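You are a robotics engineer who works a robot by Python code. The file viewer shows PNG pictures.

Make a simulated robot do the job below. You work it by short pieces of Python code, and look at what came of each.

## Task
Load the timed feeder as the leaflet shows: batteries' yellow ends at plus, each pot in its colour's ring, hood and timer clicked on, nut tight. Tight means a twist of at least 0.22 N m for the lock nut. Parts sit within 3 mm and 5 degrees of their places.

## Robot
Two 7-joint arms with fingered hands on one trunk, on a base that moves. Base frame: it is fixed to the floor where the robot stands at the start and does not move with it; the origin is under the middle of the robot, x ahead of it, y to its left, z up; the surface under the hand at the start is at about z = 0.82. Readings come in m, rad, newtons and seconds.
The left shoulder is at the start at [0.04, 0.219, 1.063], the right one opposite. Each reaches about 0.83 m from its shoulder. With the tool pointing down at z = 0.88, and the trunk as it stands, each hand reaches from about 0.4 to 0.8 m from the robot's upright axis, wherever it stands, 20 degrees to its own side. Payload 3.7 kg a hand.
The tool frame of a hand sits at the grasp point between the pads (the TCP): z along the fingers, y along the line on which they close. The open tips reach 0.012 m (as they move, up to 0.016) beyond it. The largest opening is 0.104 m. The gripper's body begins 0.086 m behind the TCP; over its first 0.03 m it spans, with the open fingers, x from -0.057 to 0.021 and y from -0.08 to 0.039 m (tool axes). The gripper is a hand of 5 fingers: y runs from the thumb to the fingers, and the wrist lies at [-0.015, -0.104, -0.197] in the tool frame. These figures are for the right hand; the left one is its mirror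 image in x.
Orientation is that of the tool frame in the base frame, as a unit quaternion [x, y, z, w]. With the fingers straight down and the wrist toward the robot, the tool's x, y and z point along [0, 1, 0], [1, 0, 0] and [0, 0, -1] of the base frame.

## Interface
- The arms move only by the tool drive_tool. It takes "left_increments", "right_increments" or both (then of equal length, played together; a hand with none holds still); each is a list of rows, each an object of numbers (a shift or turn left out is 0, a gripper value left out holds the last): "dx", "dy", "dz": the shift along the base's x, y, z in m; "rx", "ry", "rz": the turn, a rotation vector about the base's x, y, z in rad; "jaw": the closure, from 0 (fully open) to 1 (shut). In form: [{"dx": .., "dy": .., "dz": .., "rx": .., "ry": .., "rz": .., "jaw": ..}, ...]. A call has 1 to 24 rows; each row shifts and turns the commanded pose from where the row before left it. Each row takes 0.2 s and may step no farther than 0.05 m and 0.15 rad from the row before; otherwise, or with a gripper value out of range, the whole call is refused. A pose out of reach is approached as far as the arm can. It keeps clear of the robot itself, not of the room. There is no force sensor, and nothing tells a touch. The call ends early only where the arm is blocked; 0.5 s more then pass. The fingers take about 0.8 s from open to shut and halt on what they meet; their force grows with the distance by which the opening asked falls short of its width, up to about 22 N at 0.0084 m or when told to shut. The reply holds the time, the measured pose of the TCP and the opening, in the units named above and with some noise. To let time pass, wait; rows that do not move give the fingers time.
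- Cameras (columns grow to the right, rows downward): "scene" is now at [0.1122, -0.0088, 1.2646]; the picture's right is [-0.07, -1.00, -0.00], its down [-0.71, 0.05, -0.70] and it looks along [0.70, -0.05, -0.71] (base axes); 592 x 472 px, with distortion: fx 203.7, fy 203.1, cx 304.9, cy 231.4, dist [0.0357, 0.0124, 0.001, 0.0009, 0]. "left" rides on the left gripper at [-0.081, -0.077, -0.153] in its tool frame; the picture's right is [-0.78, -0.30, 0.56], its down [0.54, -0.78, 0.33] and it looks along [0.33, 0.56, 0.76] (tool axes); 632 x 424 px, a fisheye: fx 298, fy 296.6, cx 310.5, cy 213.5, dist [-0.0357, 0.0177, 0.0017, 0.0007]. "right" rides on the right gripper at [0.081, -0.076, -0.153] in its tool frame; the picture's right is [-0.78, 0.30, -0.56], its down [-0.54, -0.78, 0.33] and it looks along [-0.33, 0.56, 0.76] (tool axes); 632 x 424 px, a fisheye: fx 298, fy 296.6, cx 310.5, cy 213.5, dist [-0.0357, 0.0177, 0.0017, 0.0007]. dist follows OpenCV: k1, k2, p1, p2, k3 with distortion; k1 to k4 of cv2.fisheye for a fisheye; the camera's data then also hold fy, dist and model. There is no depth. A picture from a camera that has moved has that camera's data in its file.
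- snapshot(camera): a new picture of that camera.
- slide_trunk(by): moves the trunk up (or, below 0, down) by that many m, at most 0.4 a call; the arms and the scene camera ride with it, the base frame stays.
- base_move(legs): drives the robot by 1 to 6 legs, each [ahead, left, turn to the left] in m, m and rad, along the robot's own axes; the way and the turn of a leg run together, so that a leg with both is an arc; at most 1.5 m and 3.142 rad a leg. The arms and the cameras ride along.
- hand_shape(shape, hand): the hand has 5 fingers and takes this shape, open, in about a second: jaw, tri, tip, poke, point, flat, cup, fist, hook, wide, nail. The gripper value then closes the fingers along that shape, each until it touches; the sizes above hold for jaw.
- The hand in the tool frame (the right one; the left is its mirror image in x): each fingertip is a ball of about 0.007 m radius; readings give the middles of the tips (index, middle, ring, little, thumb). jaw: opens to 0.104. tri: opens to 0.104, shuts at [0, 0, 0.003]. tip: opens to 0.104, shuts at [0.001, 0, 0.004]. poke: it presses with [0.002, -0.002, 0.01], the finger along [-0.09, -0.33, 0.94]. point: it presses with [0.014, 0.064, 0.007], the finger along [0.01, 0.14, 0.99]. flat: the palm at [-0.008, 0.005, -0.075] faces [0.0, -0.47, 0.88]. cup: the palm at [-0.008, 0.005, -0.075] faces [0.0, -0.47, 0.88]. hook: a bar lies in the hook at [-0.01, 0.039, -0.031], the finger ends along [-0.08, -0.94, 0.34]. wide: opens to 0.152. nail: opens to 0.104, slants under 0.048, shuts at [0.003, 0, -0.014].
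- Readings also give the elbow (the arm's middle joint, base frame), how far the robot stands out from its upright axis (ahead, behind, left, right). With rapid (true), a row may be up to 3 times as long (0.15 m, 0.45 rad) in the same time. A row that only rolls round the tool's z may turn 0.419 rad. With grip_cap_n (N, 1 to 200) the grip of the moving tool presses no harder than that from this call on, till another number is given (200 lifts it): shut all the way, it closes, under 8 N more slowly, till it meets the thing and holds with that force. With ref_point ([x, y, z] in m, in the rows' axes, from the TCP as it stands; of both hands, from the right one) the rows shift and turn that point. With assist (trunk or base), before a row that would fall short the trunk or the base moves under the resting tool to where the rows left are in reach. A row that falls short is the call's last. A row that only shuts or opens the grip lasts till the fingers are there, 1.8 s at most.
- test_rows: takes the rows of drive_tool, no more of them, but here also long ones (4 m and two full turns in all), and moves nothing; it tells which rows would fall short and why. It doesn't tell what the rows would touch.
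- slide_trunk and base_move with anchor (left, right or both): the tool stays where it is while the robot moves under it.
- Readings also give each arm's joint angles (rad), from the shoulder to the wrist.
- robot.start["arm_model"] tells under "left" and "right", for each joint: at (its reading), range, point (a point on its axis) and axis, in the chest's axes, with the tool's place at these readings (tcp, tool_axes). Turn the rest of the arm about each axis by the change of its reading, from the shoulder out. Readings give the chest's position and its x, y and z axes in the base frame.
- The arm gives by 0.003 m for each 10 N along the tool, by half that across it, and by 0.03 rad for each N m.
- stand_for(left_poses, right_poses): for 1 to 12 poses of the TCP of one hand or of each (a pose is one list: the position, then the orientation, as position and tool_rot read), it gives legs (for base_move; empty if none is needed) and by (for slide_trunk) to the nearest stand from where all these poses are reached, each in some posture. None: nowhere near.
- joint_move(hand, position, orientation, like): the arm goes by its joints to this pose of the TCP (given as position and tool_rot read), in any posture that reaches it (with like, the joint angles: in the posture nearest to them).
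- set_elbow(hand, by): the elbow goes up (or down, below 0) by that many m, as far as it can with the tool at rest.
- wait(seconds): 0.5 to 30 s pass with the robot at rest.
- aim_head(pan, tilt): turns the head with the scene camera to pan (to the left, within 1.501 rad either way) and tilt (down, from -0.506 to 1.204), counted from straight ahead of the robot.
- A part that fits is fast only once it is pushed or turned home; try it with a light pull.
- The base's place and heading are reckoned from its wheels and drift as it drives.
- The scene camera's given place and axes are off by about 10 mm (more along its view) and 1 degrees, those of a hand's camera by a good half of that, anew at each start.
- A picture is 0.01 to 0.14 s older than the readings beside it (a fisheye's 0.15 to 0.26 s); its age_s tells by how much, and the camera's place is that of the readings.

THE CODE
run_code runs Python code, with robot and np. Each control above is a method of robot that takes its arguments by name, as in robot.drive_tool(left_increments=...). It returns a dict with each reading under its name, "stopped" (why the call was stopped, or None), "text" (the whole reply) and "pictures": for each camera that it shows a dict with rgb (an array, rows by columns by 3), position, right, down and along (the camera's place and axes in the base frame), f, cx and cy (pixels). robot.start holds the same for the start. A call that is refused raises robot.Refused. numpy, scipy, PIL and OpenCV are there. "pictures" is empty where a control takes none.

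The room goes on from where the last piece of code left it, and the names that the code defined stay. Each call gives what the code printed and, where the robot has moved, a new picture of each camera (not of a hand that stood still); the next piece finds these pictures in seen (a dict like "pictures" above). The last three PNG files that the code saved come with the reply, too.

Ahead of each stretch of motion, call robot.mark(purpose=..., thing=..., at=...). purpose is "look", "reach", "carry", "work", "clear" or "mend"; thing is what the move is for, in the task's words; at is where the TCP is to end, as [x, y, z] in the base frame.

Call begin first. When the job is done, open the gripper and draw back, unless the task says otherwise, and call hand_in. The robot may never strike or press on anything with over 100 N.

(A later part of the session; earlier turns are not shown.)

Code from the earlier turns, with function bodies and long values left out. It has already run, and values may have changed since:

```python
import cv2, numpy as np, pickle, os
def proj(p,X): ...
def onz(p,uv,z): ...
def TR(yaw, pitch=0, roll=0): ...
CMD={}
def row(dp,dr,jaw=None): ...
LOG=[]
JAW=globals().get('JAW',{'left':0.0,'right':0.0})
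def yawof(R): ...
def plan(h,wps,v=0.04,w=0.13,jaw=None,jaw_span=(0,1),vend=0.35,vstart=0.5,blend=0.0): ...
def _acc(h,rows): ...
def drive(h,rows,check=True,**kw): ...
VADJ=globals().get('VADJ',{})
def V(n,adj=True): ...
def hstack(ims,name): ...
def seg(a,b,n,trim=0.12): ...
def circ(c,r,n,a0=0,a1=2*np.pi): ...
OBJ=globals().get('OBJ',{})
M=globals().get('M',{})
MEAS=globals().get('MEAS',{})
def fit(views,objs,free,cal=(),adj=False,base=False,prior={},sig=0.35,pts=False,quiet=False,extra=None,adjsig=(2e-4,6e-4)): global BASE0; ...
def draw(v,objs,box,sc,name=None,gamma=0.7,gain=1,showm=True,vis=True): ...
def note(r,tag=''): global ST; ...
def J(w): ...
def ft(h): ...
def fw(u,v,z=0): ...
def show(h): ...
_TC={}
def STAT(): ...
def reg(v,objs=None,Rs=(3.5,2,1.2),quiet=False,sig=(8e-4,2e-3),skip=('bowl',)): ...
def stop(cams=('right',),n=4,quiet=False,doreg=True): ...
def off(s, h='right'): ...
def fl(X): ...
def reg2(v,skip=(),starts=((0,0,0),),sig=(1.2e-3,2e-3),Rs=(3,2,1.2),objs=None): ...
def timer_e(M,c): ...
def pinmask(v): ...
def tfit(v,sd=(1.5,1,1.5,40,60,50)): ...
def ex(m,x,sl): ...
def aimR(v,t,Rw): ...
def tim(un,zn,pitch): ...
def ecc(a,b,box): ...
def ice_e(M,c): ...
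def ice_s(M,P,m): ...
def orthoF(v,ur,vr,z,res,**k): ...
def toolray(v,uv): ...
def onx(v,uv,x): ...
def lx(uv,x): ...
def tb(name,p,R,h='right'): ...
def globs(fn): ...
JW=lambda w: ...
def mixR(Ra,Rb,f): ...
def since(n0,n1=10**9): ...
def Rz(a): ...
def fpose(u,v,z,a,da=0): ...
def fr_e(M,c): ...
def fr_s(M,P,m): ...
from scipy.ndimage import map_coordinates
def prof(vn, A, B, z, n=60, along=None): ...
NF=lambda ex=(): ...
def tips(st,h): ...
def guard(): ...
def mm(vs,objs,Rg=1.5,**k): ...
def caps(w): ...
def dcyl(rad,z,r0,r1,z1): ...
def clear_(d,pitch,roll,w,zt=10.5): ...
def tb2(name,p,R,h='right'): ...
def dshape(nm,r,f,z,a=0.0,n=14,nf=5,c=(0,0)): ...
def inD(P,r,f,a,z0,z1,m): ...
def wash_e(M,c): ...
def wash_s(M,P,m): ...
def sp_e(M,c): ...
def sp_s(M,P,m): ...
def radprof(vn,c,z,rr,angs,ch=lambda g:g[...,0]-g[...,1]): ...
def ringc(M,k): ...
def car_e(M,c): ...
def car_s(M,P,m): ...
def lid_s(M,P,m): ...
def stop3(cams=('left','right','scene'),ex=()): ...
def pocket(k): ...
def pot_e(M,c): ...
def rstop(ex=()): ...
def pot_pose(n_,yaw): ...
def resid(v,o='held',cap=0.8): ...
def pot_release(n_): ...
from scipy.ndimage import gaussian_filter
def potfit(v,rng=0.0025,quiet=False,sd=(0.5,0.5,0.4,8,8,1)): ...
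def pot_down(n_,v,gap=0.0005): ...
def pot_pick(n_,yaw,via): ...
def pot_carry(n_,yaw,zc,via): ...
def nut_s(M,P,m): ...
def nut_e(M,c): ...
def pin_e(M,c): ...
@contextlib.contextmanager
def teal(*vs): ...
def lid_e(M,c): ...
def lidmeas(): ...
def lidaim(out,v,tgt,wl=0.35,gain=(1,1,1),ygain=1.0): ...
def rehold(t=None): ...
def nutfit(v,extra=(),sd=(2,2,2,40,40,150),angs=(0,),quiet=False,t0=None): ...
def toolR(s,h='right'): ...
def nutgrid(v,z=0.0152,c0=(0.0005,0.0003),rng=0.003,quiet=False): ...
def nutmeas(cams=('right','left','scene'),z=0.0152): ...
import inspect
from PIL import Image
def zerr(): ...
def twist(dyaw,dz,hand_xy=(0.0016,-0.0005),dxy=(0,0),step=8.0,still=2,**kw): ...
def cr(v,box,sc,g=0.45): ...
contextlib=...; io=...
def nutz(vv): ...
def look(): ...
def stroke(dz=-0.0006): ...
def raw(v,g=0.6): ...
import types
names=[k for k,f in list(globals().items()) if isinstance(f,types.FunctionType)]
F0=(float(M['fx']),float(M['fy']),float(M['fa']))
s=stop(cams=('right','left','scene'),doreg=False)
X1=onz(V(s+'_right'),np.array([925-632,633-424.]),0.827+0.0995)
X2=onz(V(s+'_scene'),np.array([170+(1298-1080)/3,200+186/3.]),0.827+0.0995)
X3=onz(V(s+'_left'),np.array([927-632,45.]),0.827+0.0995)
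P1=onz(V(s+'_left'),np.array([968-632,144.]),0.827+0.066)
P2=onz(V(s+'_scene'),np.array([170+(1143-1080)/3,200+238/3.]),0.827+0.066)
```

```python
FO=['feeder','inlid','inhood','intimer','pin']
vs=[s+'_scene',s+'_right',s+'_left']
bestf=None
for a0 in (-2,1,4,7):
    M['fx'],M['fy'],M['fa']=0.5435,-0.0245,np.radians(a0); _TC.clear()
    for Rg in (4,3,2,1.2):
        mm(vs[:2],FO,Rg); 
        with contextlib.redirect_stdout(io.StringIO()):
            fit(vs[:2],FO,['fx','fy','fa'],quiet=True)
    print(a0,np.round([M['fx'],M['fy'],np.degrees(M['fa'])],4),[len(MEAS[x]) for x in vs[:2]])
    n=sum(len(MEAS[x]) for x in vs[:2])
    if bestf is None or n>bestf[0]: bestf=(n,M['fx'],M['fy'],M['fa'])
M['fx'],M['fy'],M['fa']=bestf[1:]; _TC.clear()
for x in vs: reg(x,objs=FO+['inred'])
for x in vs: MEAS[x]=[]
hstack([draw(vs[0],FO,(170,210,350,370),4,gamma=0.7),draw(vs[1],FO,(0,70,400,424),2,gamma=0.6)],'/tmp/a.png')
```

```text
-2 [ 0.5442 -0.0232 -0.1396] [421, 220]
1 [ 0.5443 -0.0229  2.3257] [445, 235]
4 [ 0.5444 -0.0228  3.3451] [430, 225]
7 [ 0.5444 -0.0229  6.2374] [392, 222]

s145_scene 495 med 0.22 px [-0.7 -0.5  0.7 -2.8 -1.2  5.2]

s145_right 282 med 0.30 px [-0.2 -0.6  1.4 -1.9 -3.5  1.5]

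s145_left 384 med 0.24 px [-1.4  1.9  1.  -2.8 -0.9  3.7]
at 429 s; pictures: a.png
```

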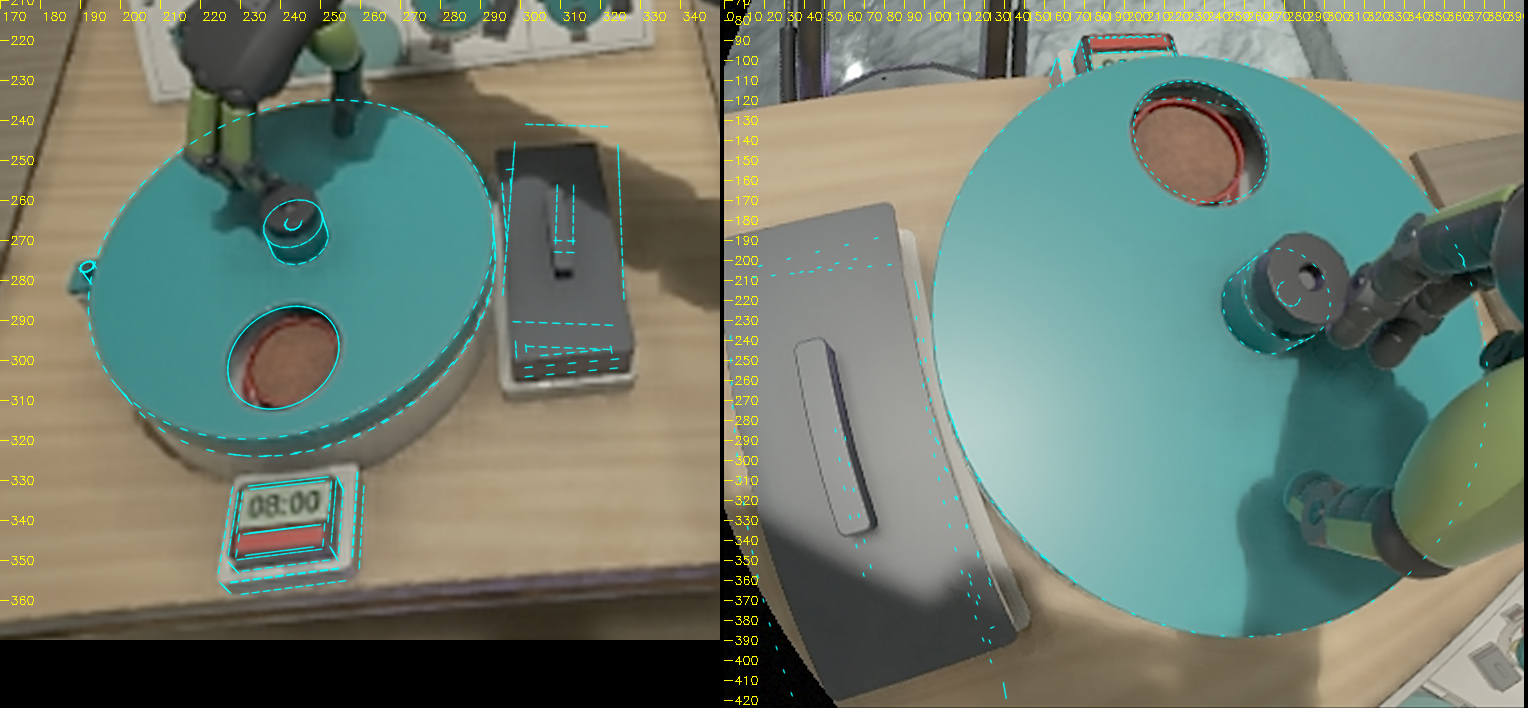

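```python
F1=(float(M['fx']),float(M['fy']),float(M['fa']))
def setF(F): M['fx'],M['fy'],M['fa']=F; _TC.clear()
setF(F0)
MEAS['s142_scene']=[];MEAS['s142_right']=[]
hstack([draw('s142_scene',FO,(170,210,350,370),4,gamma=0.7),draw('s142_right',FO,(0,70,400,424),2,gamma=0.6)],'/tmp/a.png')
for o in FO+['incar','inred','spindle']:
    print(o,[ (k,type(v).__name__) for k,v in OBJ[o].items()])
    t,R_=OBJ[o]['pose'](M,'s142_scene'); print('  old',np.round(fl(t)*1000,1),np.round(np.degrees(np.arctan2(R_[1,0],R_[0,0])-M['fa']),2))
setF(F1)
for o in FO+['incar','inred','spindle']:
    t,R_=OBJ[o]['pose'](M,'s145_scene'); print(o,'  new',np.round(fl(t)*1000,1),np.round(np.degrees(np.arctan2(R_[1,0],R_[0,0])-M['fa']),2))
```

```text
feeder [('pose', 'function'), ('edges', 'function'), ('solid', 'function'), ('views', 'function')]
  old [0. 0. 0.] 0.0
inlid [('pose', 'function'), ('edges', 'function'), ('solid', 'function'), ('views', 'function')]
  old [-0.2  0.8 42.6] -0.22
inhood [('pose', 'function'), ('edges', 'function'), ('solid', 'function'), ('views', 'function')]
  old [-1.000e-01 -1.557e+02  1.170e+01] 0.0
intimer [('pose', 'function'), ('edges', 'function'), ('solid', 'function'), ('views', 'function')]
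  old [-141.8    0.2    6.4] 0.0
pin [('pose', 'function'), ('edges', 'function'), ('solid', 'function'), ('views', 'function')]
  old [0. 0. 0.] 0.0
incar [('pose', 'function'), ('edges', 'function'), ('solid', 'function'), ('views', 'function')]
  old [-0.3 -0.1 27.2] 1.12
inred [('pose', 'function'), ('edges', 'function'), ('solid', 'function'), ('views', 'function')]
  old [-72.3  -1.5  30. ] 0.0
spindle [('pose', 'function'), ('edges', 'function'), ('solid', 'function'), ('views', 'function')]
  old [0. 0. 0.] 0.0
feeder   new [0. 0. 0.] 0.0
inlid   new [-0.2  0.8 42.6] -0.22
inhood   new [  18.6 -162.5   11.7] -7.9
intimer   new [-141.8    0.2    6.4] 0.0
pin   new [0. 0. 0.] 0.0
incar   new [-0.3 -0.1 27.2] 1.12
inred   new [-72.3  -1.5  30. ] 0.0
spindle   new [0. 0. 0.] 0.0
at 429 s; pictures: a.png
```

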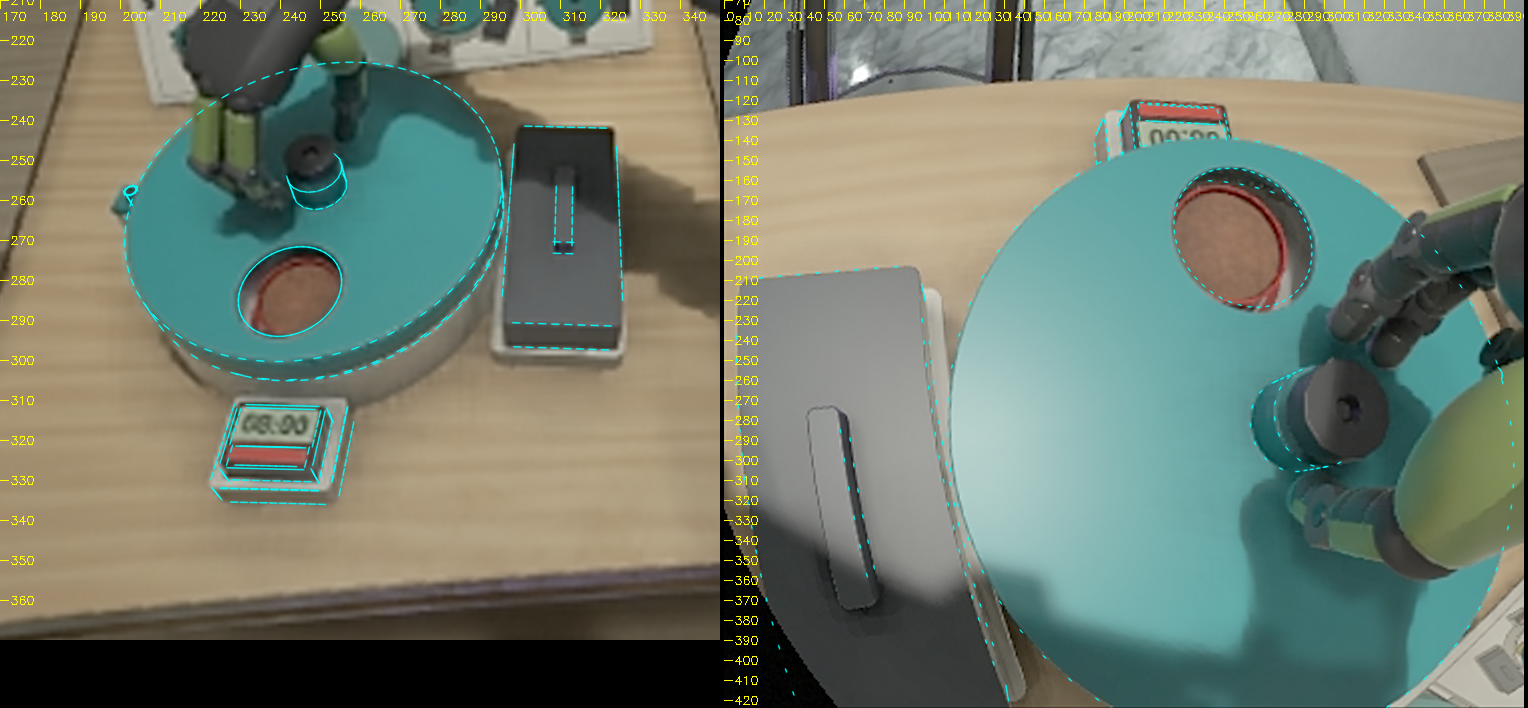

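```python
setF(F0)
t_,R_=OBJ['inhood']['pose'](M,'s142_scene'); th_=fl(t_); Rh_=Rz(M['fa']).T@R_
OBJ['inhood']['pose']=(lambda th,Rh:(lambda M,v:(np.array([M['fx'],M['fy'],M['z0']])+Rz(M['fa'])@th,Rz(M['fa'])@Rh)))(th_,Rh_)
setF(F1)
FO=['feeder','inlid','inhood','intimer','pin','inred']
def feedfit(s,cams=('scene','right'),Rs=(4,3,2,1.2),ref=('s137','s139','s140','s142')):
    for c in cams:
        VADJ[s+'_'+c]=np.mean([VADJ[x+'_'+c] for x in ref],0) if c=='scene' else np.zeros(6)
    _TC.clear(); v0=[s+'_scene']
    for Rg in Rs:
        mm(v0,FO,Rg)
        with contextlib.redirect_stdout(io.StringIO()): fit(v0,FO,['fx','fy','fa'],quiet=True)
    print('feeder',np.round([M['fx'],M['fy']],4),'%.2f deg'%np.degrees(M['fa']),len(MEAS[v0[0]]),'moved mm',np.round((np.array([M['fx'],M['fy']])-F0[:2])*1000,1))
    for c in cams:
        if c!='scene': reg(s+'_'+c,objs=FO)
feedfit('s145',cams=('scene','right','left'))
F1=(float(M['fx']),float(M['fy']),float(M['fa']))
def nutaxis(v,mask=None,zr=(0.080,0.088),quiet=False):
    p=V(v); g=np.sqrt(p['rgb'].astype(float)); G=[(gaussian_filter(g[...,c],0.7,order=(0,1)),gaussian_filter(g[...,c],0.7,order=(1,0))) for c in range(3)]
    cam=fl(p['position']); Rf=Rz(M['fa']); o=fw(0,0,0)
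    def sc(X,T):
        X=X@Rf.T+o; T=T@Rf.T
        u=proj(p,X); d=proj(p,X+T*1e-4)-u; n=np.c_[-d[:,1],d[:,0]]; n/=np.linalg.norm(n,axis=1)[:,None]; co=[u[:,1],u[:,0]]
        m=sum((map_coordinates(gx,co,order=3,prefilter=False)*n[:,0]+map_coordinates(gy,co,order=3,prefilter=False)*n[:,1])**2 for gx,gy in G)
        return (m**0.25).mean()
    # knob base silhouette facing the camera fixes the local offset
    a0=np.arctan2(cam[1],cam[0])
    Xk,Tk=circ((0,0,0.0426+M['Lh']),M['Lk'],40,a0-1.3,a0+1.3)
    Xk2,Tk2=circ((0,0,0.0426+M['Lz']),M['Lk'],40,a0-1.3,a0+1.3)
    Xk=np.vstack([Xk,Xk2]);Tk=np.vstack([Tk,Tk2])
    bk=max((sc(Xk+[x,y,0],Tk),x,y) for x in np.arange(-20,21)*1e-4 for y in np.arange(-20,21)*1e-4)
    def pts(a):
        Rv=M['Nr']/np.cos(np.pi/12); P=[Rv*np.array([np.cos(b+a),np.sin(b+a),0]) for b in (np.arange(13)-0.5)*np.pi/6]
        X,T=circ((0,0,M['Nh']),M['Nq'],24); Xs=[X];Ts=[T]
        for k in range(12):
            X,T=seg(P[k]+[0,0,M['Nh']],P[k+1]+[0,0,M['Nh']],8,0.08); Xs.append(X);Ts.append(T)
        return np.vstack(Xs),np.vstack(Ts)
    e=np.array([-np.sin(a0),np.cos(a0),0]); res=[]
    for a in np.radians(np.arange(0,30,1.5)):
        X,T=pts(a)
        for z in np.arange(zr[0],zr[1],0.0002):
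            for l in (-0.0006,-0.0003,0,0.0003,0.0006):
                res.append((sc(X+[bk[1],bk[2],z]+l*e,T),z,a,l))
    b=max(res)
    if not quiet: print(v,'knob off',np.round(np.array(bk[1:])*1000,1),'nut bottom %.1f angle %.1f lat %.1f score %.2f'%(b[1]*1000,np.degrees(b[2]),b[3]*1000,b[0]))
    return b[1],np.degrees(b[2])
nutaxis('s145_right')
setF(F0)
for x in ['s129','s131','s133','s135','s137','s139','s142']: nutaxis(x+'_right',zr=(0.082,0.090))
setF(F1)
uv=proj(V('s145_left'),fw(0,0,0.088)[None])[0].astype(int)
uv2=proj(V('s145_right'),fw(0,0,0.088)[None])[0].astype(int)
Image.fromarray(np.hstack([cr('s145_left',(uv[0]-30,uv[1]-30,uv[0]+30,uv[1]+30),10,0.45),cr('s145_right',(uv2[0]-37,uv2[1]-37,uv2[0]+38,uv2[1]+38),8,0.4)])).save('/tmp/a.png')
```

```text
feeder [ 0.5439 -0.0231] 2.08 deg 521 moved mm [-40.8   6.5]

s145_right 315 med 0.39 px [-0.1 -1.   0.2  4.7 -1.4  2.6]

s145_left 380 med 0.23 px [-1.2  1.7  1.6 -0.5 -0.8  2.1]
s145_right knob off [-0.6  0.3] nut bottom 83.4 angle 0.0 lat 0.0 score 1.23
s129_right knob off [-0.1  0.8] nut bottom 87.0 angle 18.0 lat 0.6 score 1.01
s131_right knob off [-0.2  0.7] nut bottom 86.6 angle 18.0 lat 0.6 score 0.98
s133_right knob off [-0.3  0.8] nut bottom 85.8 angle 4.5 lat 0.6 score 1.00
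s135_right knob off [-0.3  0.8] nut bottom 85.4 angle 24.0 lat 0.6 score 0.95
s137_right knob off [-0.1  0.7] nut bottom 84.8 angle 10.5 lat 0.6 score 0.99
s139_right knob off [-0.6  0.9] nut bottom 84.6 angle 27.0 lat 0.6 score 0.95
s142_right knob off [-0.2  0.9] nut bottom 83.8 angle 18.0 lat 0.3 score 1.01
at 429 s; pictures: a.png
```

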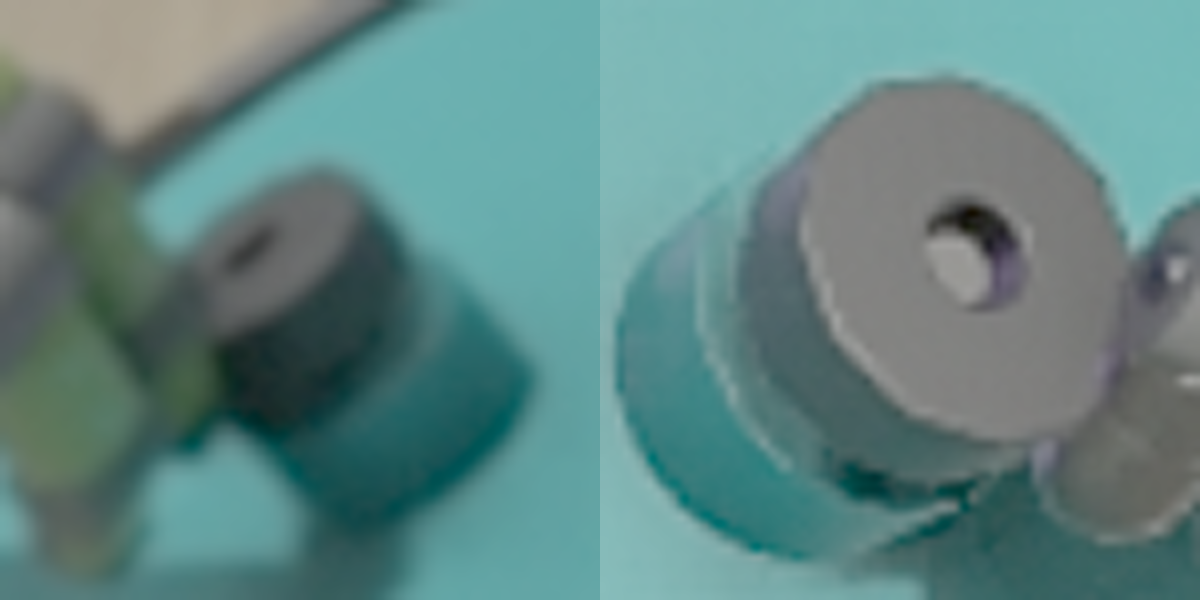

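```python
print({k:round(float(M[k]),4) for k in M if k[0] in 'LQNK' })
setF(F0)
def fcurves(v,box,sc,g=0.6):
    p=V(v); cs=[]
    def rectF(u0,u1,v0,v1,z): return np.array([fw(u0,v0,z),fw(u1,v0,z),fw(u1,v1,z),fw(u0,v1,z),fw(u0,v0,z)])
    return p,rectF
for v_,b in (('s141_right',(70,225,130,305)),('s130_right',(85,185,145,265)),('s127_right',(175,115,235,195))):
    pass
im=[cr('s141_right',(70,225,130,305),8,0.6),cr('s130_right',(85,185,145,265),8,0.6),cr('s145_left',(315,115,375,195),8,0.6)]
Image.fromarray(np.hstack(im)).save('/tmp/a.png')
ims=[orthoF('s141_right',(-0.03,0.03),(0.09,0.15),z,0.00012,grid=0.01,gamma=0.6) for z in (0.05,0.0648)]
hstack(ims,'/tmp/b.png')
setF(F1)
```

```text
{'Lc': 0.0045, 'Lu': 0.0103, 'Lv': 0.0224, 'Lx': 0.7954, 'Ly': 0.3537, 'La': 0.138, 'Lr': 0.1162, 'Lh': 0.0222, 'Lk': 0.0166, 'Lz': 0.04, 'Lq': 0.0044, 'Lw': 0.0729, 'Lwr': 0.0288, 'Lt': 0.003, 'Lz0': -0.0016, 'Nx': 0.66, 'Ny': -0.5449, 'Na': -0.0082, 'Nr': 0.0153, 'Nh': 0.0153, 'Nq': 0.0042, 'Nb': 0.0044, 'Qu': 0.0007, 'Qv': 0.1257, 'Qr': 0.0034, 'Qz0': 0.0417, 'Qz1': 0.0561}
at 429 s; pictures: a.png, b.png
```

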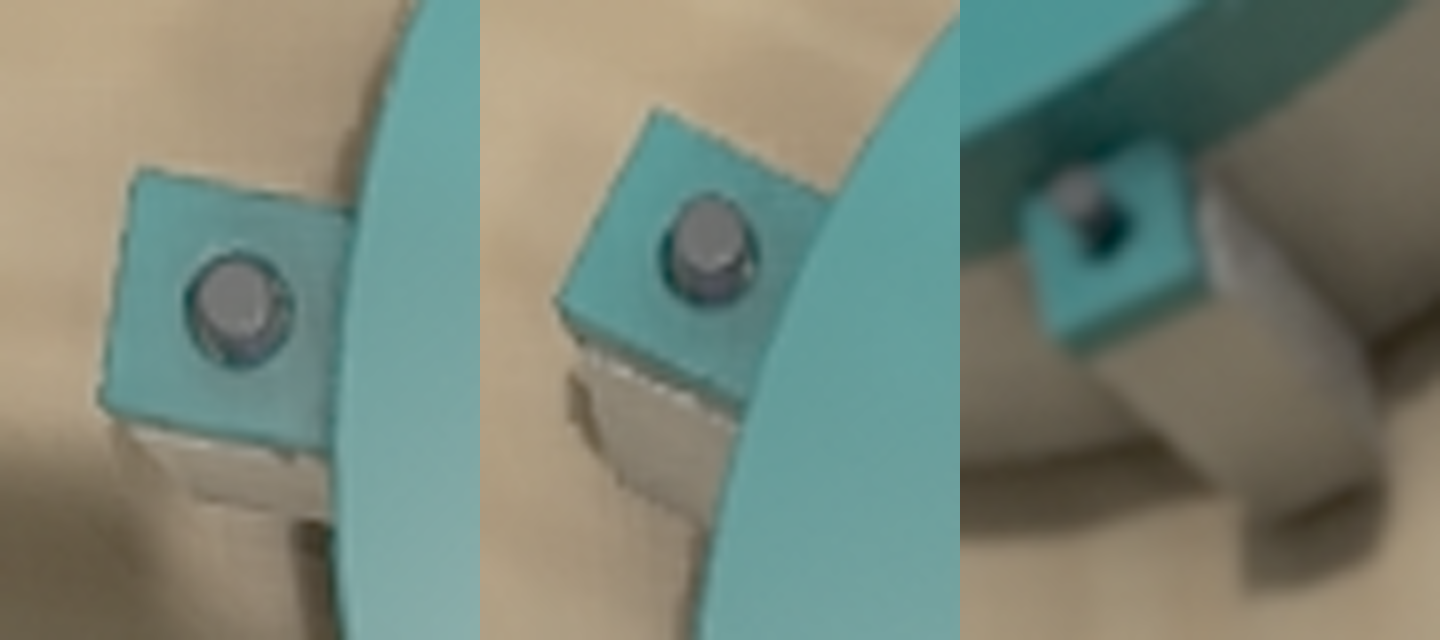

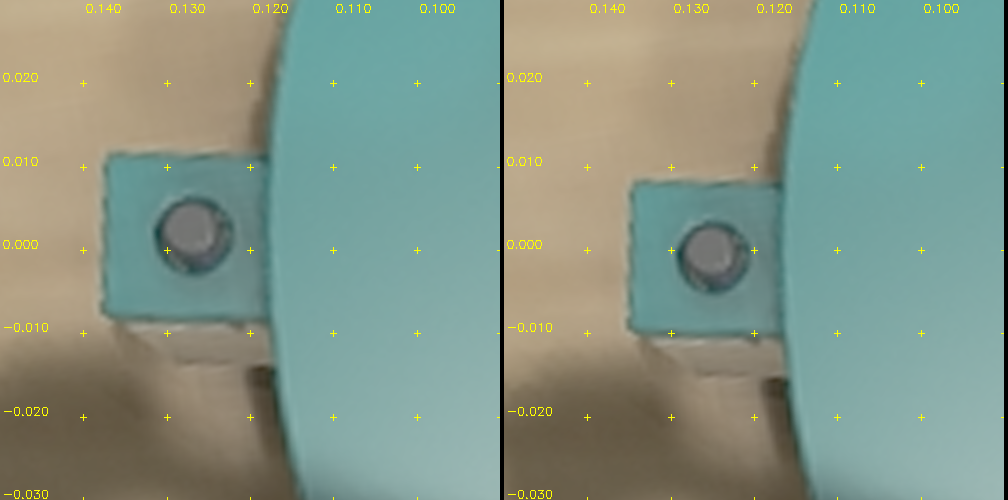

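```python
import dis
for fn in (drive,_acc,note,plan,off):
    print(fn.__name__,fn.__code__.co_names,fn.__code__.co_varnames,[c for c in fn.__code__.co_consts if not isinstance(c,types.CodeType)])
for rl in (25,-25):
    print(rl,np.round(TR(0,0,rl).as_matrix(),2).T.tolist())
print('pitch 20',np.round(TR(0,20,0).as_matrix(),2).T.tolist())
setF(F0)
for x in ('s133','s135','s137','s139','s142'):
    Tp,Tr_=toolR(x); print(x,np.round(fl(Tp)*1000,1),np.round(Tp,4),np.round(off(x),4))
setF(F1)
print(CMD['right'][0],CMD['left'][0],yawof(CMD['left'][1]))
show('left'); print(ST.get('chest'), [k for k in ST.keys()])
```

```text
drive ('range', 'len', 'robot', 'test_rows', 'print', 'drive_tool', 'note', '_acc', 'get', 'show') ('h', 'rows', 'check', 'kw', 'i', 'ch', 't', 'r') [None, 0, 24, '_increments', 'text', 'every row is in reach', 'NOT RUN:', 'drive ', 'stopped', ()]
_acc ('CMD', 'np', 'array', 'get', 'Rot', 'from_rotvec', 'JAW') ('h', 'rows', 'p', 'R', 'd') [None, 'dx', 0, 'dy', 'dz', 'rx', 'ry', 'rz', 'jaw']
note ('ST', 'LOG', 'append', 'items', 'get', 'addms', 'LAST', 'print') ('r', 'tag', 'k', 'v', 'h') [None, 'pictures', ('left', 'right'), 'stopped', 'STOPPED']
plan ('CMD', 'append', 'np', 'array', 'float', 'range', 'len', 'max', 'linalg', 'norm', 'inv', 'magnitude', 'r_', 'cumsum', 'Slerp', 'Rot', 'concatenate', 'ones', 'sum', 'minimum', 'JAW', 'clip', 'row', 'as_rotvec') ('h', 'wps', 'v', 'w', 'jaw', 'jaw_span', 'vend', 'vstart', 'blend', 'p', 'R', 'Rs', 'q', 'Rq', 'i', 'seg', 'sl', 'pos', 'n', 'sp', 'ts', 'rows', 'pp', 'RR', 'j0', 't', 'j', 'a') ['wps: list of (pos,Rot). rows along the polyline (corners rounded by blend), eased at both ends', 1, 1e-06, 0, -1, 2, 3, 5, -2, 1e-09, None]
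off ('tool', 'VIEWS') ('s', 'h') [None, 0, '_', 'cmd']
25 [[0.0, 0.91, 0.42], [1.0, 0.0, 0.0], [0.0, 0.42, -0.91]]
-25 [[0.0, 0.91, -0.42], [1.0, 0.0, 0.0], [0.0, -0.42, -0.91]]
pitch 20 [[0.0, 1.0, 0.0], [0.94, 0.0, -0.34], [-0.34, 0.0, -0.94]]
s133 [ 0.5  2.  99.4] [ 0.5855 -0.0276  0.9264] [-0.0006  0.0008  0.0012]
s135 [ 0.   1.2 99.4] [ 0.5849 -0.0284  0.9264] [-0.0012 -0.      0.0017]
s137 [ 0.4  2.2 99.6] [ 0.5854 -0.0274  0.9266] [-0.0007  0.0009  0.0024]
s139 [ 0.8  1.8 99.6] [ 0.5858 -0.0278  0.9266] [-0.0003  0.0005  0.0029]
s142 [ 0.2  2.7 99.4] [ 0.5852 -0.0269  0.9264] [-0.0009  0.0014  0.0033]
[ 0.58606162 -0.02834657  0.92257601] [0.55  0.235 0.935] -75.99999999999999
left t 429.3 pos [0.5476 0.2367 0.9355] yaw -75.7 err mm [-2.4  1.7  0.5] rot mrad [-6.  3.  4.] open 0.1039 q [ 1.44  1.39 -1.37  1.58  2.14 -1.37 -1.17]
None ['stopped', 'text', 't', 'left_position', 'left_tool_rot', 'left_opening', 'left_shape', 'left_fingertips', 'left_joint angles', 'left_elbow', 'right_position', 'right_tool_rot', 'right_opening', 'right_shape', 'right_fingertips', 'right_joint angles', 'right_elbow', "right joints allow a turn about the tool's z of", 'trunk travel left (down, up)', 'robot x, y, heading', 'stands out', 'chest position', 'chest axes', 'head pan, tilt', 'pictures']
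at 429 s; pictures: none, as the robot has not moved
```

```python
print(row([0.0000251,0.000123456,-0.00002777],[0,0,0.14660765]))
print(LOG[-1] if not isinstance(LOG[-1],dict) else list(LOG[-1].keys()))
print(ST['text'][:900])
for dzz in (-0.00003,-0.00006):
    r=robot.test_rows(right_increments=[{'dz':dzz}]*24); print(r['text'][-200:])
r=robot.test_rows(right_increments=[{'dz':0.0}]); print(r['text'][-200:])
def lugpose(F,tilt=25,v=0.1275,z=0.026):
    p=np.array([F[0],F[1],M['z0']])+Rz(F[2])@np.array([0.0007,v,z])
    return p,TR(np.degrees(F[2]),0,-tilt)
for F in (F1,F0):
    for tilt in (15,25,35):
        p,Rr=lugpose(F,tilt); tb2('lug %d %s'%(tilt,np.round(p,3)),p,Rr,h='left')
for y in (150,142,135,120,100):
    tb2('nut %d'%y,fw(0,0,0.097),TR(y))
```

```text
{'dx': 2.51e-05, 'dy': 0.000123456, 'dz': -2.777e-05, 'rx': 0.0, 'ry': 0.0, 'rz': 0.14660765}
('drive right', {'stopped': None, 'text': "t: 429.3\nleft_position: [0.5476, 0.2367, 0.9355]\nleft_tool_rot: [0.992, 0.124, -0.002, 0.003]\nleft_opening: 0.1039\nleft_shape: tri\nleft_fingertips: [[-0.0086, 0.0589, 0.0021], [0.0089, 0.059, 0.0035], [0.0248, -0.0069, -0.0552], [0.0356, -0.0085, -0.0617], [0.0001, -0.06, 0.0007]]\nleft_joint angles: [1.44, 1.389, -1.374, 1.585, 2.142, -1.367, -1.171]\nleft_elbow: [0.2447, 0.3739, 1.1141]\nright_position: [0.5874, -0.025, 0.9264]\nright_tool_rot: [-0.38, 0.925, 0.005, 0.001]\nright_opening: 0.0429\nright_shape: tri\nright_fingertips: [[0.009, 0.0272, 0.0044], [-0.0089, 0.0294, 0.0037], [-0.0241, -0.0072, -0.0563], [-0.036, -0.0078, -0.0621], [0.0013, -0.0299, 0.0027]]\nright_joint angles: [1.527, -0.101, -1.461, 0.845, 2.105, -1.51, -1.414]\nright_elbow: [0.4767, -0.316, 1.1128]\nright joints allow a turn about the tool's z of: [3.316, -0.349]\ntrunk travel left (down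, up): [-0.36, 0.111]\nrobot x, y, heading: [0.1293, -0.1557, 0.003]\nstands out: [0.607, 0.368, 0.588, 0.274]\nchest position: [0.1305, -0.1476, 1.1214]\nchest axes: [[1.0, -0.0006, -0.0028], [0.0006, 1.0, -0.0037], [0.0028, 0.0037, 1.0]]\nhead pan, tilt: [-0.066, 0.794]", 't': 429.3, 'left_position': [0.5476, 0.2367, 0.9355], 'left_tool_rot': [0.992, 0.124, -0.002, 0.003], 'left_opening': 0.1039, 'left_shape': 'tri', 'left_fingertips': [[-0.0086, 0.0589, 0.0021], [0.0089, 0.059, 0.0035], [0.0248, -0.0069, -0.0552], [0.0356, -0.0085, -0.0617], [0.0001, -0.06, 0.0007]], 'left_joint angles': [1.44, 1.389, -1.374, 1.585, 2.142, -1.367, -1.171], 'left_elbow': [0.2447, 0.3739, 1.1141], 'right_position': [0.5874, -0.025, 0.9264], 'right_tool_rot': [-0.38, 0.925, 0.005, 0.001], 'right_opening': 0.0429, 'right_shape': 'tri', 'right_fingertips': [[0.009, 0.0272, 0.0044], [-0.0089, 0.0294, 0.0037], [-0.0241, -0.0072, -0.0563], [-0.036, -0.0078, -0.0621], [0.0013, -0.0299, 0.0027]], 'right_joint angles': [1.527, -0.101, -1.461, 0.845, 2.105, -1.51, -1.414], 'right_elbow': [0.4767, -0.316, 1.1128], "right joints allow a turn about the tool's z of": [3.316, -0.349], 'trunk travel left (down, up)': [-0.36, 0.111], 'robot x, y, heading': [0.1293, -0.1557, 0.003], 'stands out': [0.607, 0.368, 0.588, 0.274], 'chest position': [0.1305, -0.1476, 1.1214], 'chest axes': [[1.0, -0.0006, -0.0028], [0.0006, 1.0, -0.0037], [0.0028, 0.0037, 1.0]], 'head pan, tilt': [-0.066, 0.794]})
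t: 429.3
left_position: [0.5476, 0.2367, 0.9355]
left_tool_rot: [0.992, 0.124, -0.002, 0.003]
left_opening: 0.1039
left_shape: tri
left_fingertips: [[-0.0086, 0.0589, 0.0021], [0.0089, 0.059, 0.0035], [0.0248, -0.0069, -0.0552], [0.0356, -0.0085, -0.0617], [0.0001, -0.06, 0.0007]]
left_joint angles: [1.44, 1.389, -1.374, 1.585, 2.142, -1.367, -1.171]
left_elbow: [0.2447, 0.3739, 1.1141]
right_position: [0.5874, -0.025, 0.9264]
right_tool_rot: [-0.38, 0.925, 0.005, 0.001]
right_opening: 0.0429
right_shape: tri
right_fingertips: [[0.009, 0.0272, 0.0044], [-0.0089, 0.0294, 0.0037], [-0.0241, -0.0072, -0.0563], [-0.036, -0.0078, -0.0621], [0.0013, -0.0299, 0.0027]]
right_joint angles: [1.527, -0.101, -1.461, 0.845, 2.105, -1.51, -1.414]
right_elbow: [0.4767, -0.316, 1.1128]
right joints allow a turn about the tool's z of: [3.316, -0.349]
trunk travel left (down, up): [-0.36, 0.111]
robot x, 
ery row is in reach
right fingertips at the last pose, as now bent (base frame): [[0.56, -0.015, 0.922], [0.571, -0.001, 0.922], [0.607, -0.016, 0.982], [0.617, -0.008, 0.988], [0.606, -0.049, 0.923]]
every row is in reach
right fingertips at the last pose, as now bent (base frame): [[0.56, -0.015, 0.92], [0.571, -0.001, 0.92], [0.607, -0.016, 0.979], [0.617, -0.008, 0.985], [0.606, -0.049, 0.92]]
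ery row is in reach
right fingertips at the last pose, as now bent (base frame): [[0.56, -0.015, 0.922], [0.571, -0.001, 0.922], [0.607, -0.016, 0.982], [0.617, -0.008, 0.988], [0.606, -0.049, 0.923]]
lug 15 [0.54  0.104 0.853] ('margin 0.23 (j4)', [0.85, 1.37, -1.12, 2.28, 0.84, -0.93, 1.2], 'elbow z 1.074', array([0.93, 1.15]))
lug 25 [0.54  0.104 0.853] ('margin 0.28 (j4)', [0.82, 1.45, -1.14, 2.23, 0.95, -0.67, 1.17], 'elbow z 1.088', array([0.98, 1.14]))
lug 35 [0.54  0.104 0.853] ('margin 0.35 (j4)', [1.2, 1.5, -1.61, 2.16, 1.14, -0.39, 1.08], 'elbow z 1.105', array([1.02, 1.13]))
lug 15 [0.598 0.097 0.853] ('margin 0.48 (j4)', [1.7, 1.21, -2.02, 2.04, 1.05, -0.66, 1.07], 'elbow z 1.129', array([0.9 , 1.18]))
lug 25 [0.598 0.097 0.853] ('margin 0.54 (j4)', [1.34, 1.29, -1.63, 1.97, 1.28, -0.59, 0.83], 'elbow z 1.095', array([0.92, 1.17]))
lug 35 [0.598 0.097 0.853] ('margin 0.62 (j4)', [1.33, 1.31, -1.68, 1.89, 1.65, -0.43, 0.54], 'elbow z 1.095', array([0.94, 1.16]))
nut 150 ('margin 0.29 (j2)', [1.56, -0.11, -1.56, 0.95, 2.21, -1.56, -1.56], 'elbow z 1.121', array([1.03, 1.19]))
nut 142 ('margin 0.35 (j2)', [1.56, -0.05, -1.56, 1.05, 2.2, -1.46, -1.41], 'elbow z 1.120', array([1.01, 1.2 ]))
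nut 135 ('margin 0.40 (j2)', [1.57, -0.0, -1.57, 1.13, 2.18, -1.36, -1.29], 'elbow z 1.121', array([0.99, 1.2 ]))
nut 120 ('margin 0.49 (j2)', [1.58, 0.09, -1.59, 1.3, 2.12, -1.16, -1.0], 'elbow z 1.126', array([0.96, 1.23]))
nut 100 ('margin 0.58 (j2)', [1.59, 0.18, -1.6, 1.5, 1.9, -0.97, -0.52], 'elbow z 1.128', array([0.93, 1.25]))
at 429 s; pictures: scene
```

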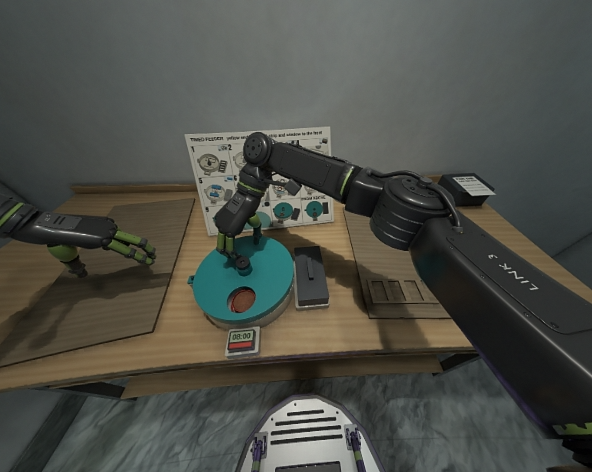

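```python
def quant(rows):
    out=[]; acc={k:0. for k in ('dx','dy','dz','rx','ry','rz')}
    for r_ in rows:
        q=dict(r_)
        for k in acc:
            acc[k]+=r_.get(k,0.); x=round(acc[k],4); q[k]=float(x); acc[k]-=x
        out.append(q)
    return out
def drive2(L,Rr,**kw):
    n=max(len(L),len(Rr)); z={'dx':0.0}
    L=quant(L+[z]*(n-len(L))); Rr=quant(Rr+[z]*(n-len(Rr)))
    for i in range(0,n,24):
        a,b=L[i:i+24],Rr[i:i+24]
        t=robot.test_rows(left_increments=a,right_increments=b)
        if 'every row is in reach' not in t['text'] or 'fall short' in t['text']: print('NOT RUN:',t['text']); return None
        r=robot.drive_tool(left_increments=a,right_increments=b,**kw); note(r,'drive both'); _acc('left',a); _acc('right',b)
        if r.get('stopped'): break
    show('left'); show('right'); return r
CMD['right']=(np.array([CMD['right'][0][0],CMD['right'][0][1],0.9252]),CMD['right'][1])
OFFR=np.array([-0.0008,0.001,0.0012])
Rn=TR(152); pn=fw(0,0.0004,0.0973)-Rn.apply([0,-0.001,0])-OFFR
p0=CMD['right'][0]; R0_=CMD['right'][1]
wr=[(p0+[0.002,0.002,0.004],R0_),(p0+[0.001,0.001,0.021],R0_),(pn+[0,0,0.023],Rn),(pn,Rn)]
rowsR=plan('right',wr,v=0.012,w=0.1,jaw=J(0.05),jaw_span=(0.25,0.6))
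pl,Rl=lugpose(F1,25); pl=pl-np.array([-0.002,0.0017,0.0005])*0.5
ap=Rl.apply([0,0,1])
wl=[(pl-0.065*ap,Rl),(pl,Rl)]
rowsL=plan('left',wl,v=0.03,w=0.13,jaw=J(0.046),jaw_span=(0.05,0.5))
print(len(rowsR),len(rowsL),pn,pl)
for h,rows in (('right',rowsR),('left',rowsL)):
    p=CMD[h][0].copy(); 
    for r_ in rows:
        p=p+[r_['dx'],r_['dy'],r_['dz']]; print(h,np.round(p,4),round(r_['rz'],3),r_.get('jaw'))
t=robot.test_rows(left_increments=rowsL[:24]); print(t['text'])
t=robot.test_rows(right_increments=rowsR[:24]); print(t['text'])
```

```text
9 15 [ 0.54384174 -0.02318522  0.9231    ] [0.54101949 0.10353723 0.85275   ]
right [ 0.588  -0.0264  0.9302] 0.0 0.5865384615384616
right [ 0.5873 -0.0271  0.9419] 0.0 0.5865384615384616
right [ 0.5797 -0.0266  0.9462] 0.051 0.5707257858420649
right [ 0.568  -0.0255  0.9462] 0.08 0.545169946332737
right [ 0.5563 -0.0244  0.9461] 0.08 0.519614106823409
right [ 0.5446 -0.0233  0.9461] 0.08 0.5192307692307692
right [ 0.5438 -0.0232  0.9351] 0.005 0.5192307692307692
right [ 0.5438 -0.0232  0.9272] 0.0 0.5192307692307692
right [ 0.5438 -0.0232  0.9231] 0.0 0.5192307692307692
left [0.5496 0.2304 0.934 ] 0.059 0.0
left [0.5487 0.2212 0.9319] 0.119 0.07548146041676541
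left [0.5478 0.212  0.9298] 0.119 0.16711297533848368
left [0.5469 0.2027 0.9278] 0.119 0.2587444902602019
left [0.546  0.1935 0.9257] 0.119 0.3503760051819202
left [0.5451 0.1843 0.9236] 0.119 0.4420075201036384
left [0.5443 0.1751 0.9216] 0.119 0.5336390350253567
left [0.5434 0.1659 0.9195] 0.119 0.5576923076923077
left [0.5425 0.1567 0.9174] 0.119 0.5576923076923077
left [0.5416 0.1475 0.9154] 0.119 0.5576923076923077
left [0.5407 0.1382 0.9133] 0.119 0.5576923076923077
left [0.5401 0.1284 0.906 ] 0.093 0.5576923076923077
left [0.5406 0.1161 0.8797] 0.0 0.5576923076923077
left [0.5409 0.1078 0.862 ] 0.0 0.5576923076923077
left [0.541  0.1035 0.8528] 0.0 0.5576923076923077
every row is in reach
left fingertips at the last pose, as now bent (base frame): [[0.598, 0.097, 0.855], [0.598, 0.113, 0.847], [0.53, 0.15, 0.893], [0.529, 0.163, 0.895], [0.479, 0.102, 0.853]]
every row is in reach
right fingertips at the last pose, as now bent (base frame): [[0.515, -0.018, 0.92], [0.522, -0.001, 0.92], [0.561, -0.005, 0.98], [0.567, 0.006, 0.986], [0.569, -0.037, 0.921]]
at 429 s; pictures: scene
```

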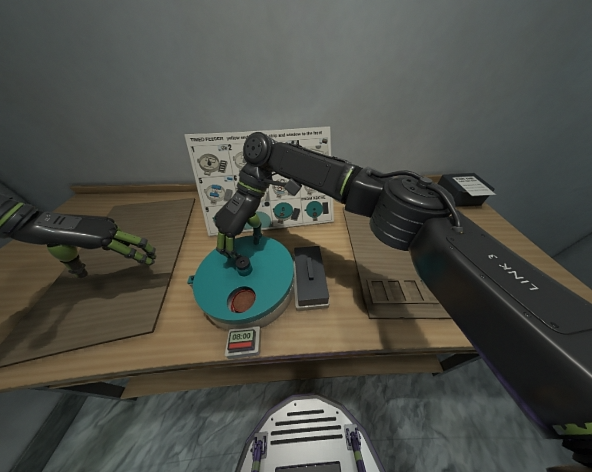

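```python
robot.mark(purpose='mend',thing='timed feeder',at=[float(x) for x in pn])
r=robot.hand_shape(shape='tip',hand='left'); note(r,'shape'); JAW['left']=0.0
rowsR=plan('right',wr,v=0.007,w=0.1,jaw=J(0.05),jaw_span=(0.25,0.6))
rowsL=plan('left',wl,v=0.022,w=0.13,jaw=J(0.046),jaw_span=(0.05,0.5))
print(len(rowsR),len(rowsL))
zr=[{'dx':0.0}]*2
drive2(rowsL+zr,rowsR+zr)
ft('left'); ft('right')
s=stop(cams=('right','left','scene'),doreg=False); feedfit(s,cams=('scene','right','left'),Rs=(2,1.2))
for h in ('left','right'):
    Tp,Tr_=toolR(s,h); print(h,np.round(fl(Tp)*1000,1),np.round(off(s,h),4))
nutaxis(s+'_right')
Image.fromarray(np.hstack([cr(s+'_left',(230,200,400,360),4,0.6),cr(s+'_right',(235,200,385,360),4,0.5)])).save('/tmp/a.png')
```

```text
15 16
left t 434.0 pos [0.5393 0.1048 0.8543] yaw 2.2 err mm [-1.7  1.3  1.6] rot mrad [-6. -6.  1.] open 0.0447 q [ 1.16  1.47 -1.5   2.22  0.95 -0.61  1.2 ]
right t 434.0 pos [ 0.5439 -0.0216  0.924 ] yaw 152.3 err mm [0.  1.5 0.9] rot mrad [-1.  2.  5.] open 0.0488 q [ 1.54 -0.16 -1.52  0.89  2.16 -1.62 -1.59]
tips [[0.0, 30.1, 4.0], [9.7, -4.2, -46.6], [24.8, -6.9, -55.2], [37.6, -8.5, -61.8], [0.4, -30.4, 3.0]]
tips [[8.9, 31.9, 4.2], [-8.6, 32.4, 4.3], [-24.1, -7.2, -56.3], [-36.0, -7.8, -62.1], [0.4, -33.3, 2.8]]
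feeder [ 0.5438 -0.0231] 2.08 deg 484 moved mm [-40.9   6.4]

s146_right 295 med 0.30 px [ 0.5 -0.3  0.3 -0.9 -1.4  5.7]

s146_left 190 med 0.28 px [-0.6  0.5  0.4  2.2 -0.6  4.1]
left [ -0.8 128.9  27.4] [-0.0027  0.0021  0.0017]
right [ 0.1  0.8 96.9] [0.     0.0008 0.0008]
s146_right knob off [-0.2  0.8] nut bottom 83.6 angle 27.0 lat 0.3 score 0.92
at 434 s; pictures: scene, right, left, a.png
```

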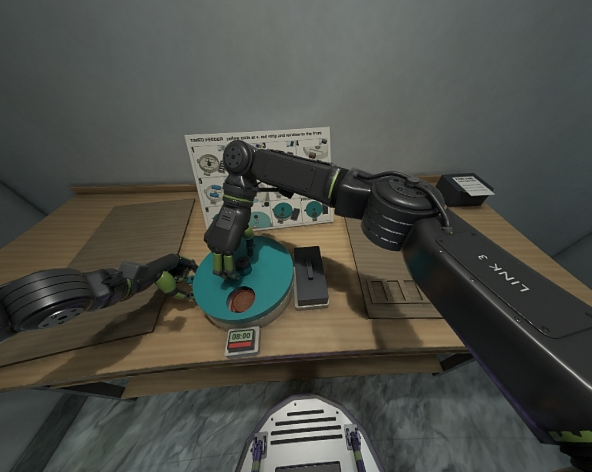

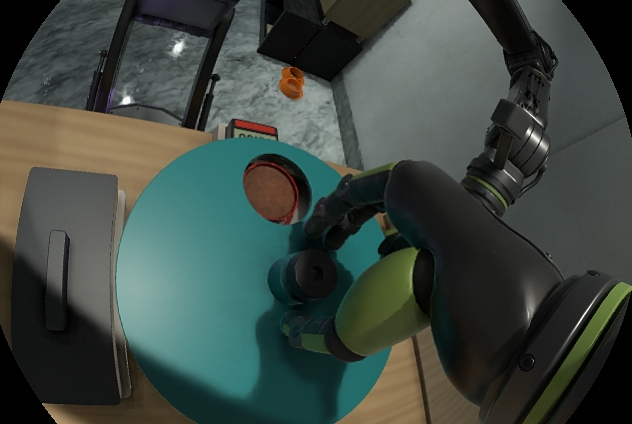

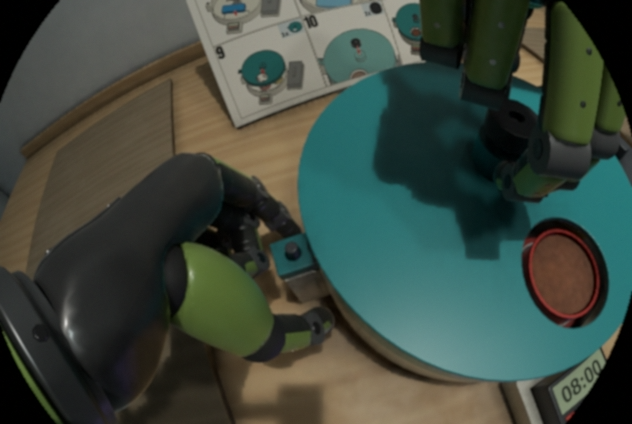

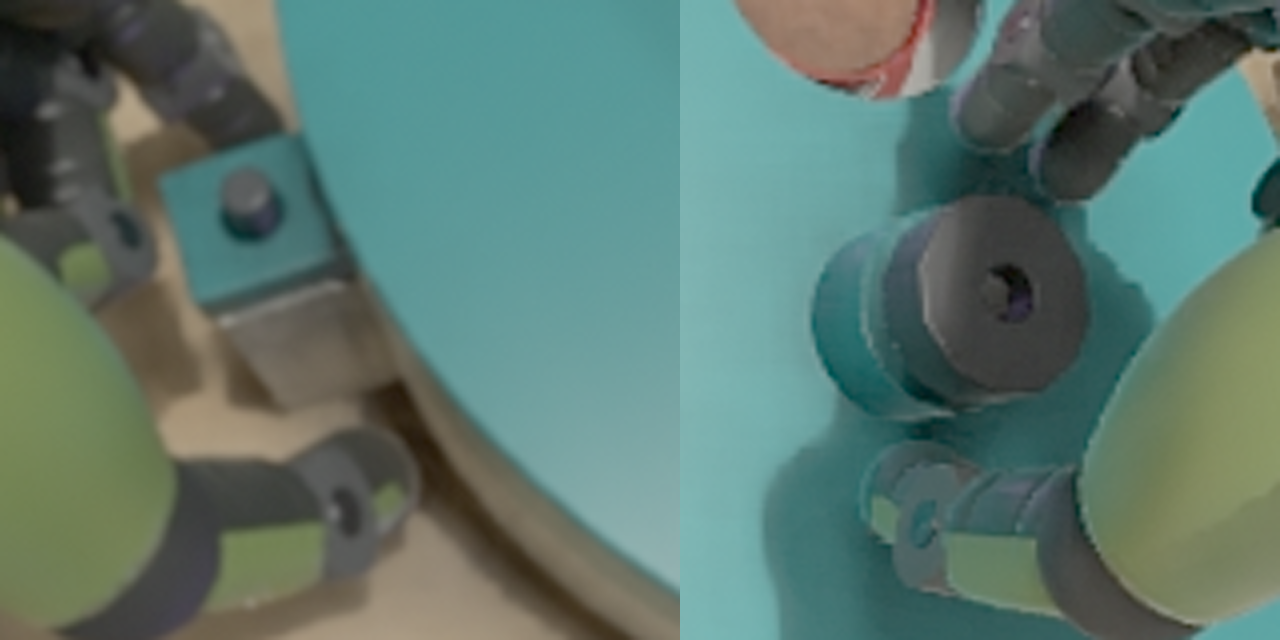

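```python
drive2([row([0.0014,0,0],[0,0,0],1.0)]+[{'jaw':1.0}]*2,[{'dx':0.0,'jaw':1.0}]+[{'jaw':1.0}]*2,grip_cap_n=200)
ft('left'); ft('right')
s=stop(cams=('right','left','scene'),doreg=False); feedfit(s,cams=('scene','right','left'),Rs=(2,1.2))
for h in ('left','right'):
    Tp,Tr_=toolR(s,h); print(h,np.round(fl(Tp)*1000,1),np.round(off(s,h),4))
nutgrid(s+'_right',z=0.0135)
Image.fromarray(np.hstack([cr(s+'_left',(230,200,400,360),4,0.6),cr(s+'_right',(235,200,385,360),4,0.5)])).save('/tmp/a.png')
```

```text
left t 435.8 pos [0.5401 0.105  0.8546] yaw 2.2 err mm [-2.3  1.5  1.9] rot mrad [-5. -6.  3.] open 0.0144 q [ 1.16  1.47 -1.5   2.22  0.95 -0.62  1.2 ]
right t 435.8 pos [ 0.5441 -0.022   0.924 ] yaw 152.3 err mm [0.2 1.1 0.9] rot mrad [-0.  4.  5.] open 0.0196 q [ 1.54 -0.15 -1.52  0.89  2.16 -1.62 -1.59]
tips [[-0.2, 13.5, 4.3], [8.7, -2.2, -51.3], [24.6, -7.1, -58.4], [36.6, -8.0, -64.6], [-0.1, -15.3, 3.1]]
tips [[9.4, 16.7, 3.7], [-9.9, 15.7, 2.5], [-25.0, -6.6, -61.1], [-36.1, -8.2, -66.9], [-0.3, -19.0, 2.3]]
feeder [ 0.5439 -0.0232] 2.06 deg 478 moved mm [-40.9   6.3]

s147_right 290 med 0.31 px [ 0.1 -0.2  0.6 -0.5 -3.2  5.1]

s147_left 170 med 0.27 px [-0.3  0.4  0.4  2.9  0.9  2.4]
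left [  0.7 129.1  27.4] [-0.0025  0.0023  0.0017]
right [ 0.2  0.6 97.1] [0.0002 0.0006 0.001 ]
s147_right score 0.98 in hand [ 0.1  0.4 13.5] rel 28 | feeder [-0.2  0.7 83.6] angle mod 30 28.5
at 436 s; pictures: scene, right, left, a.png
```

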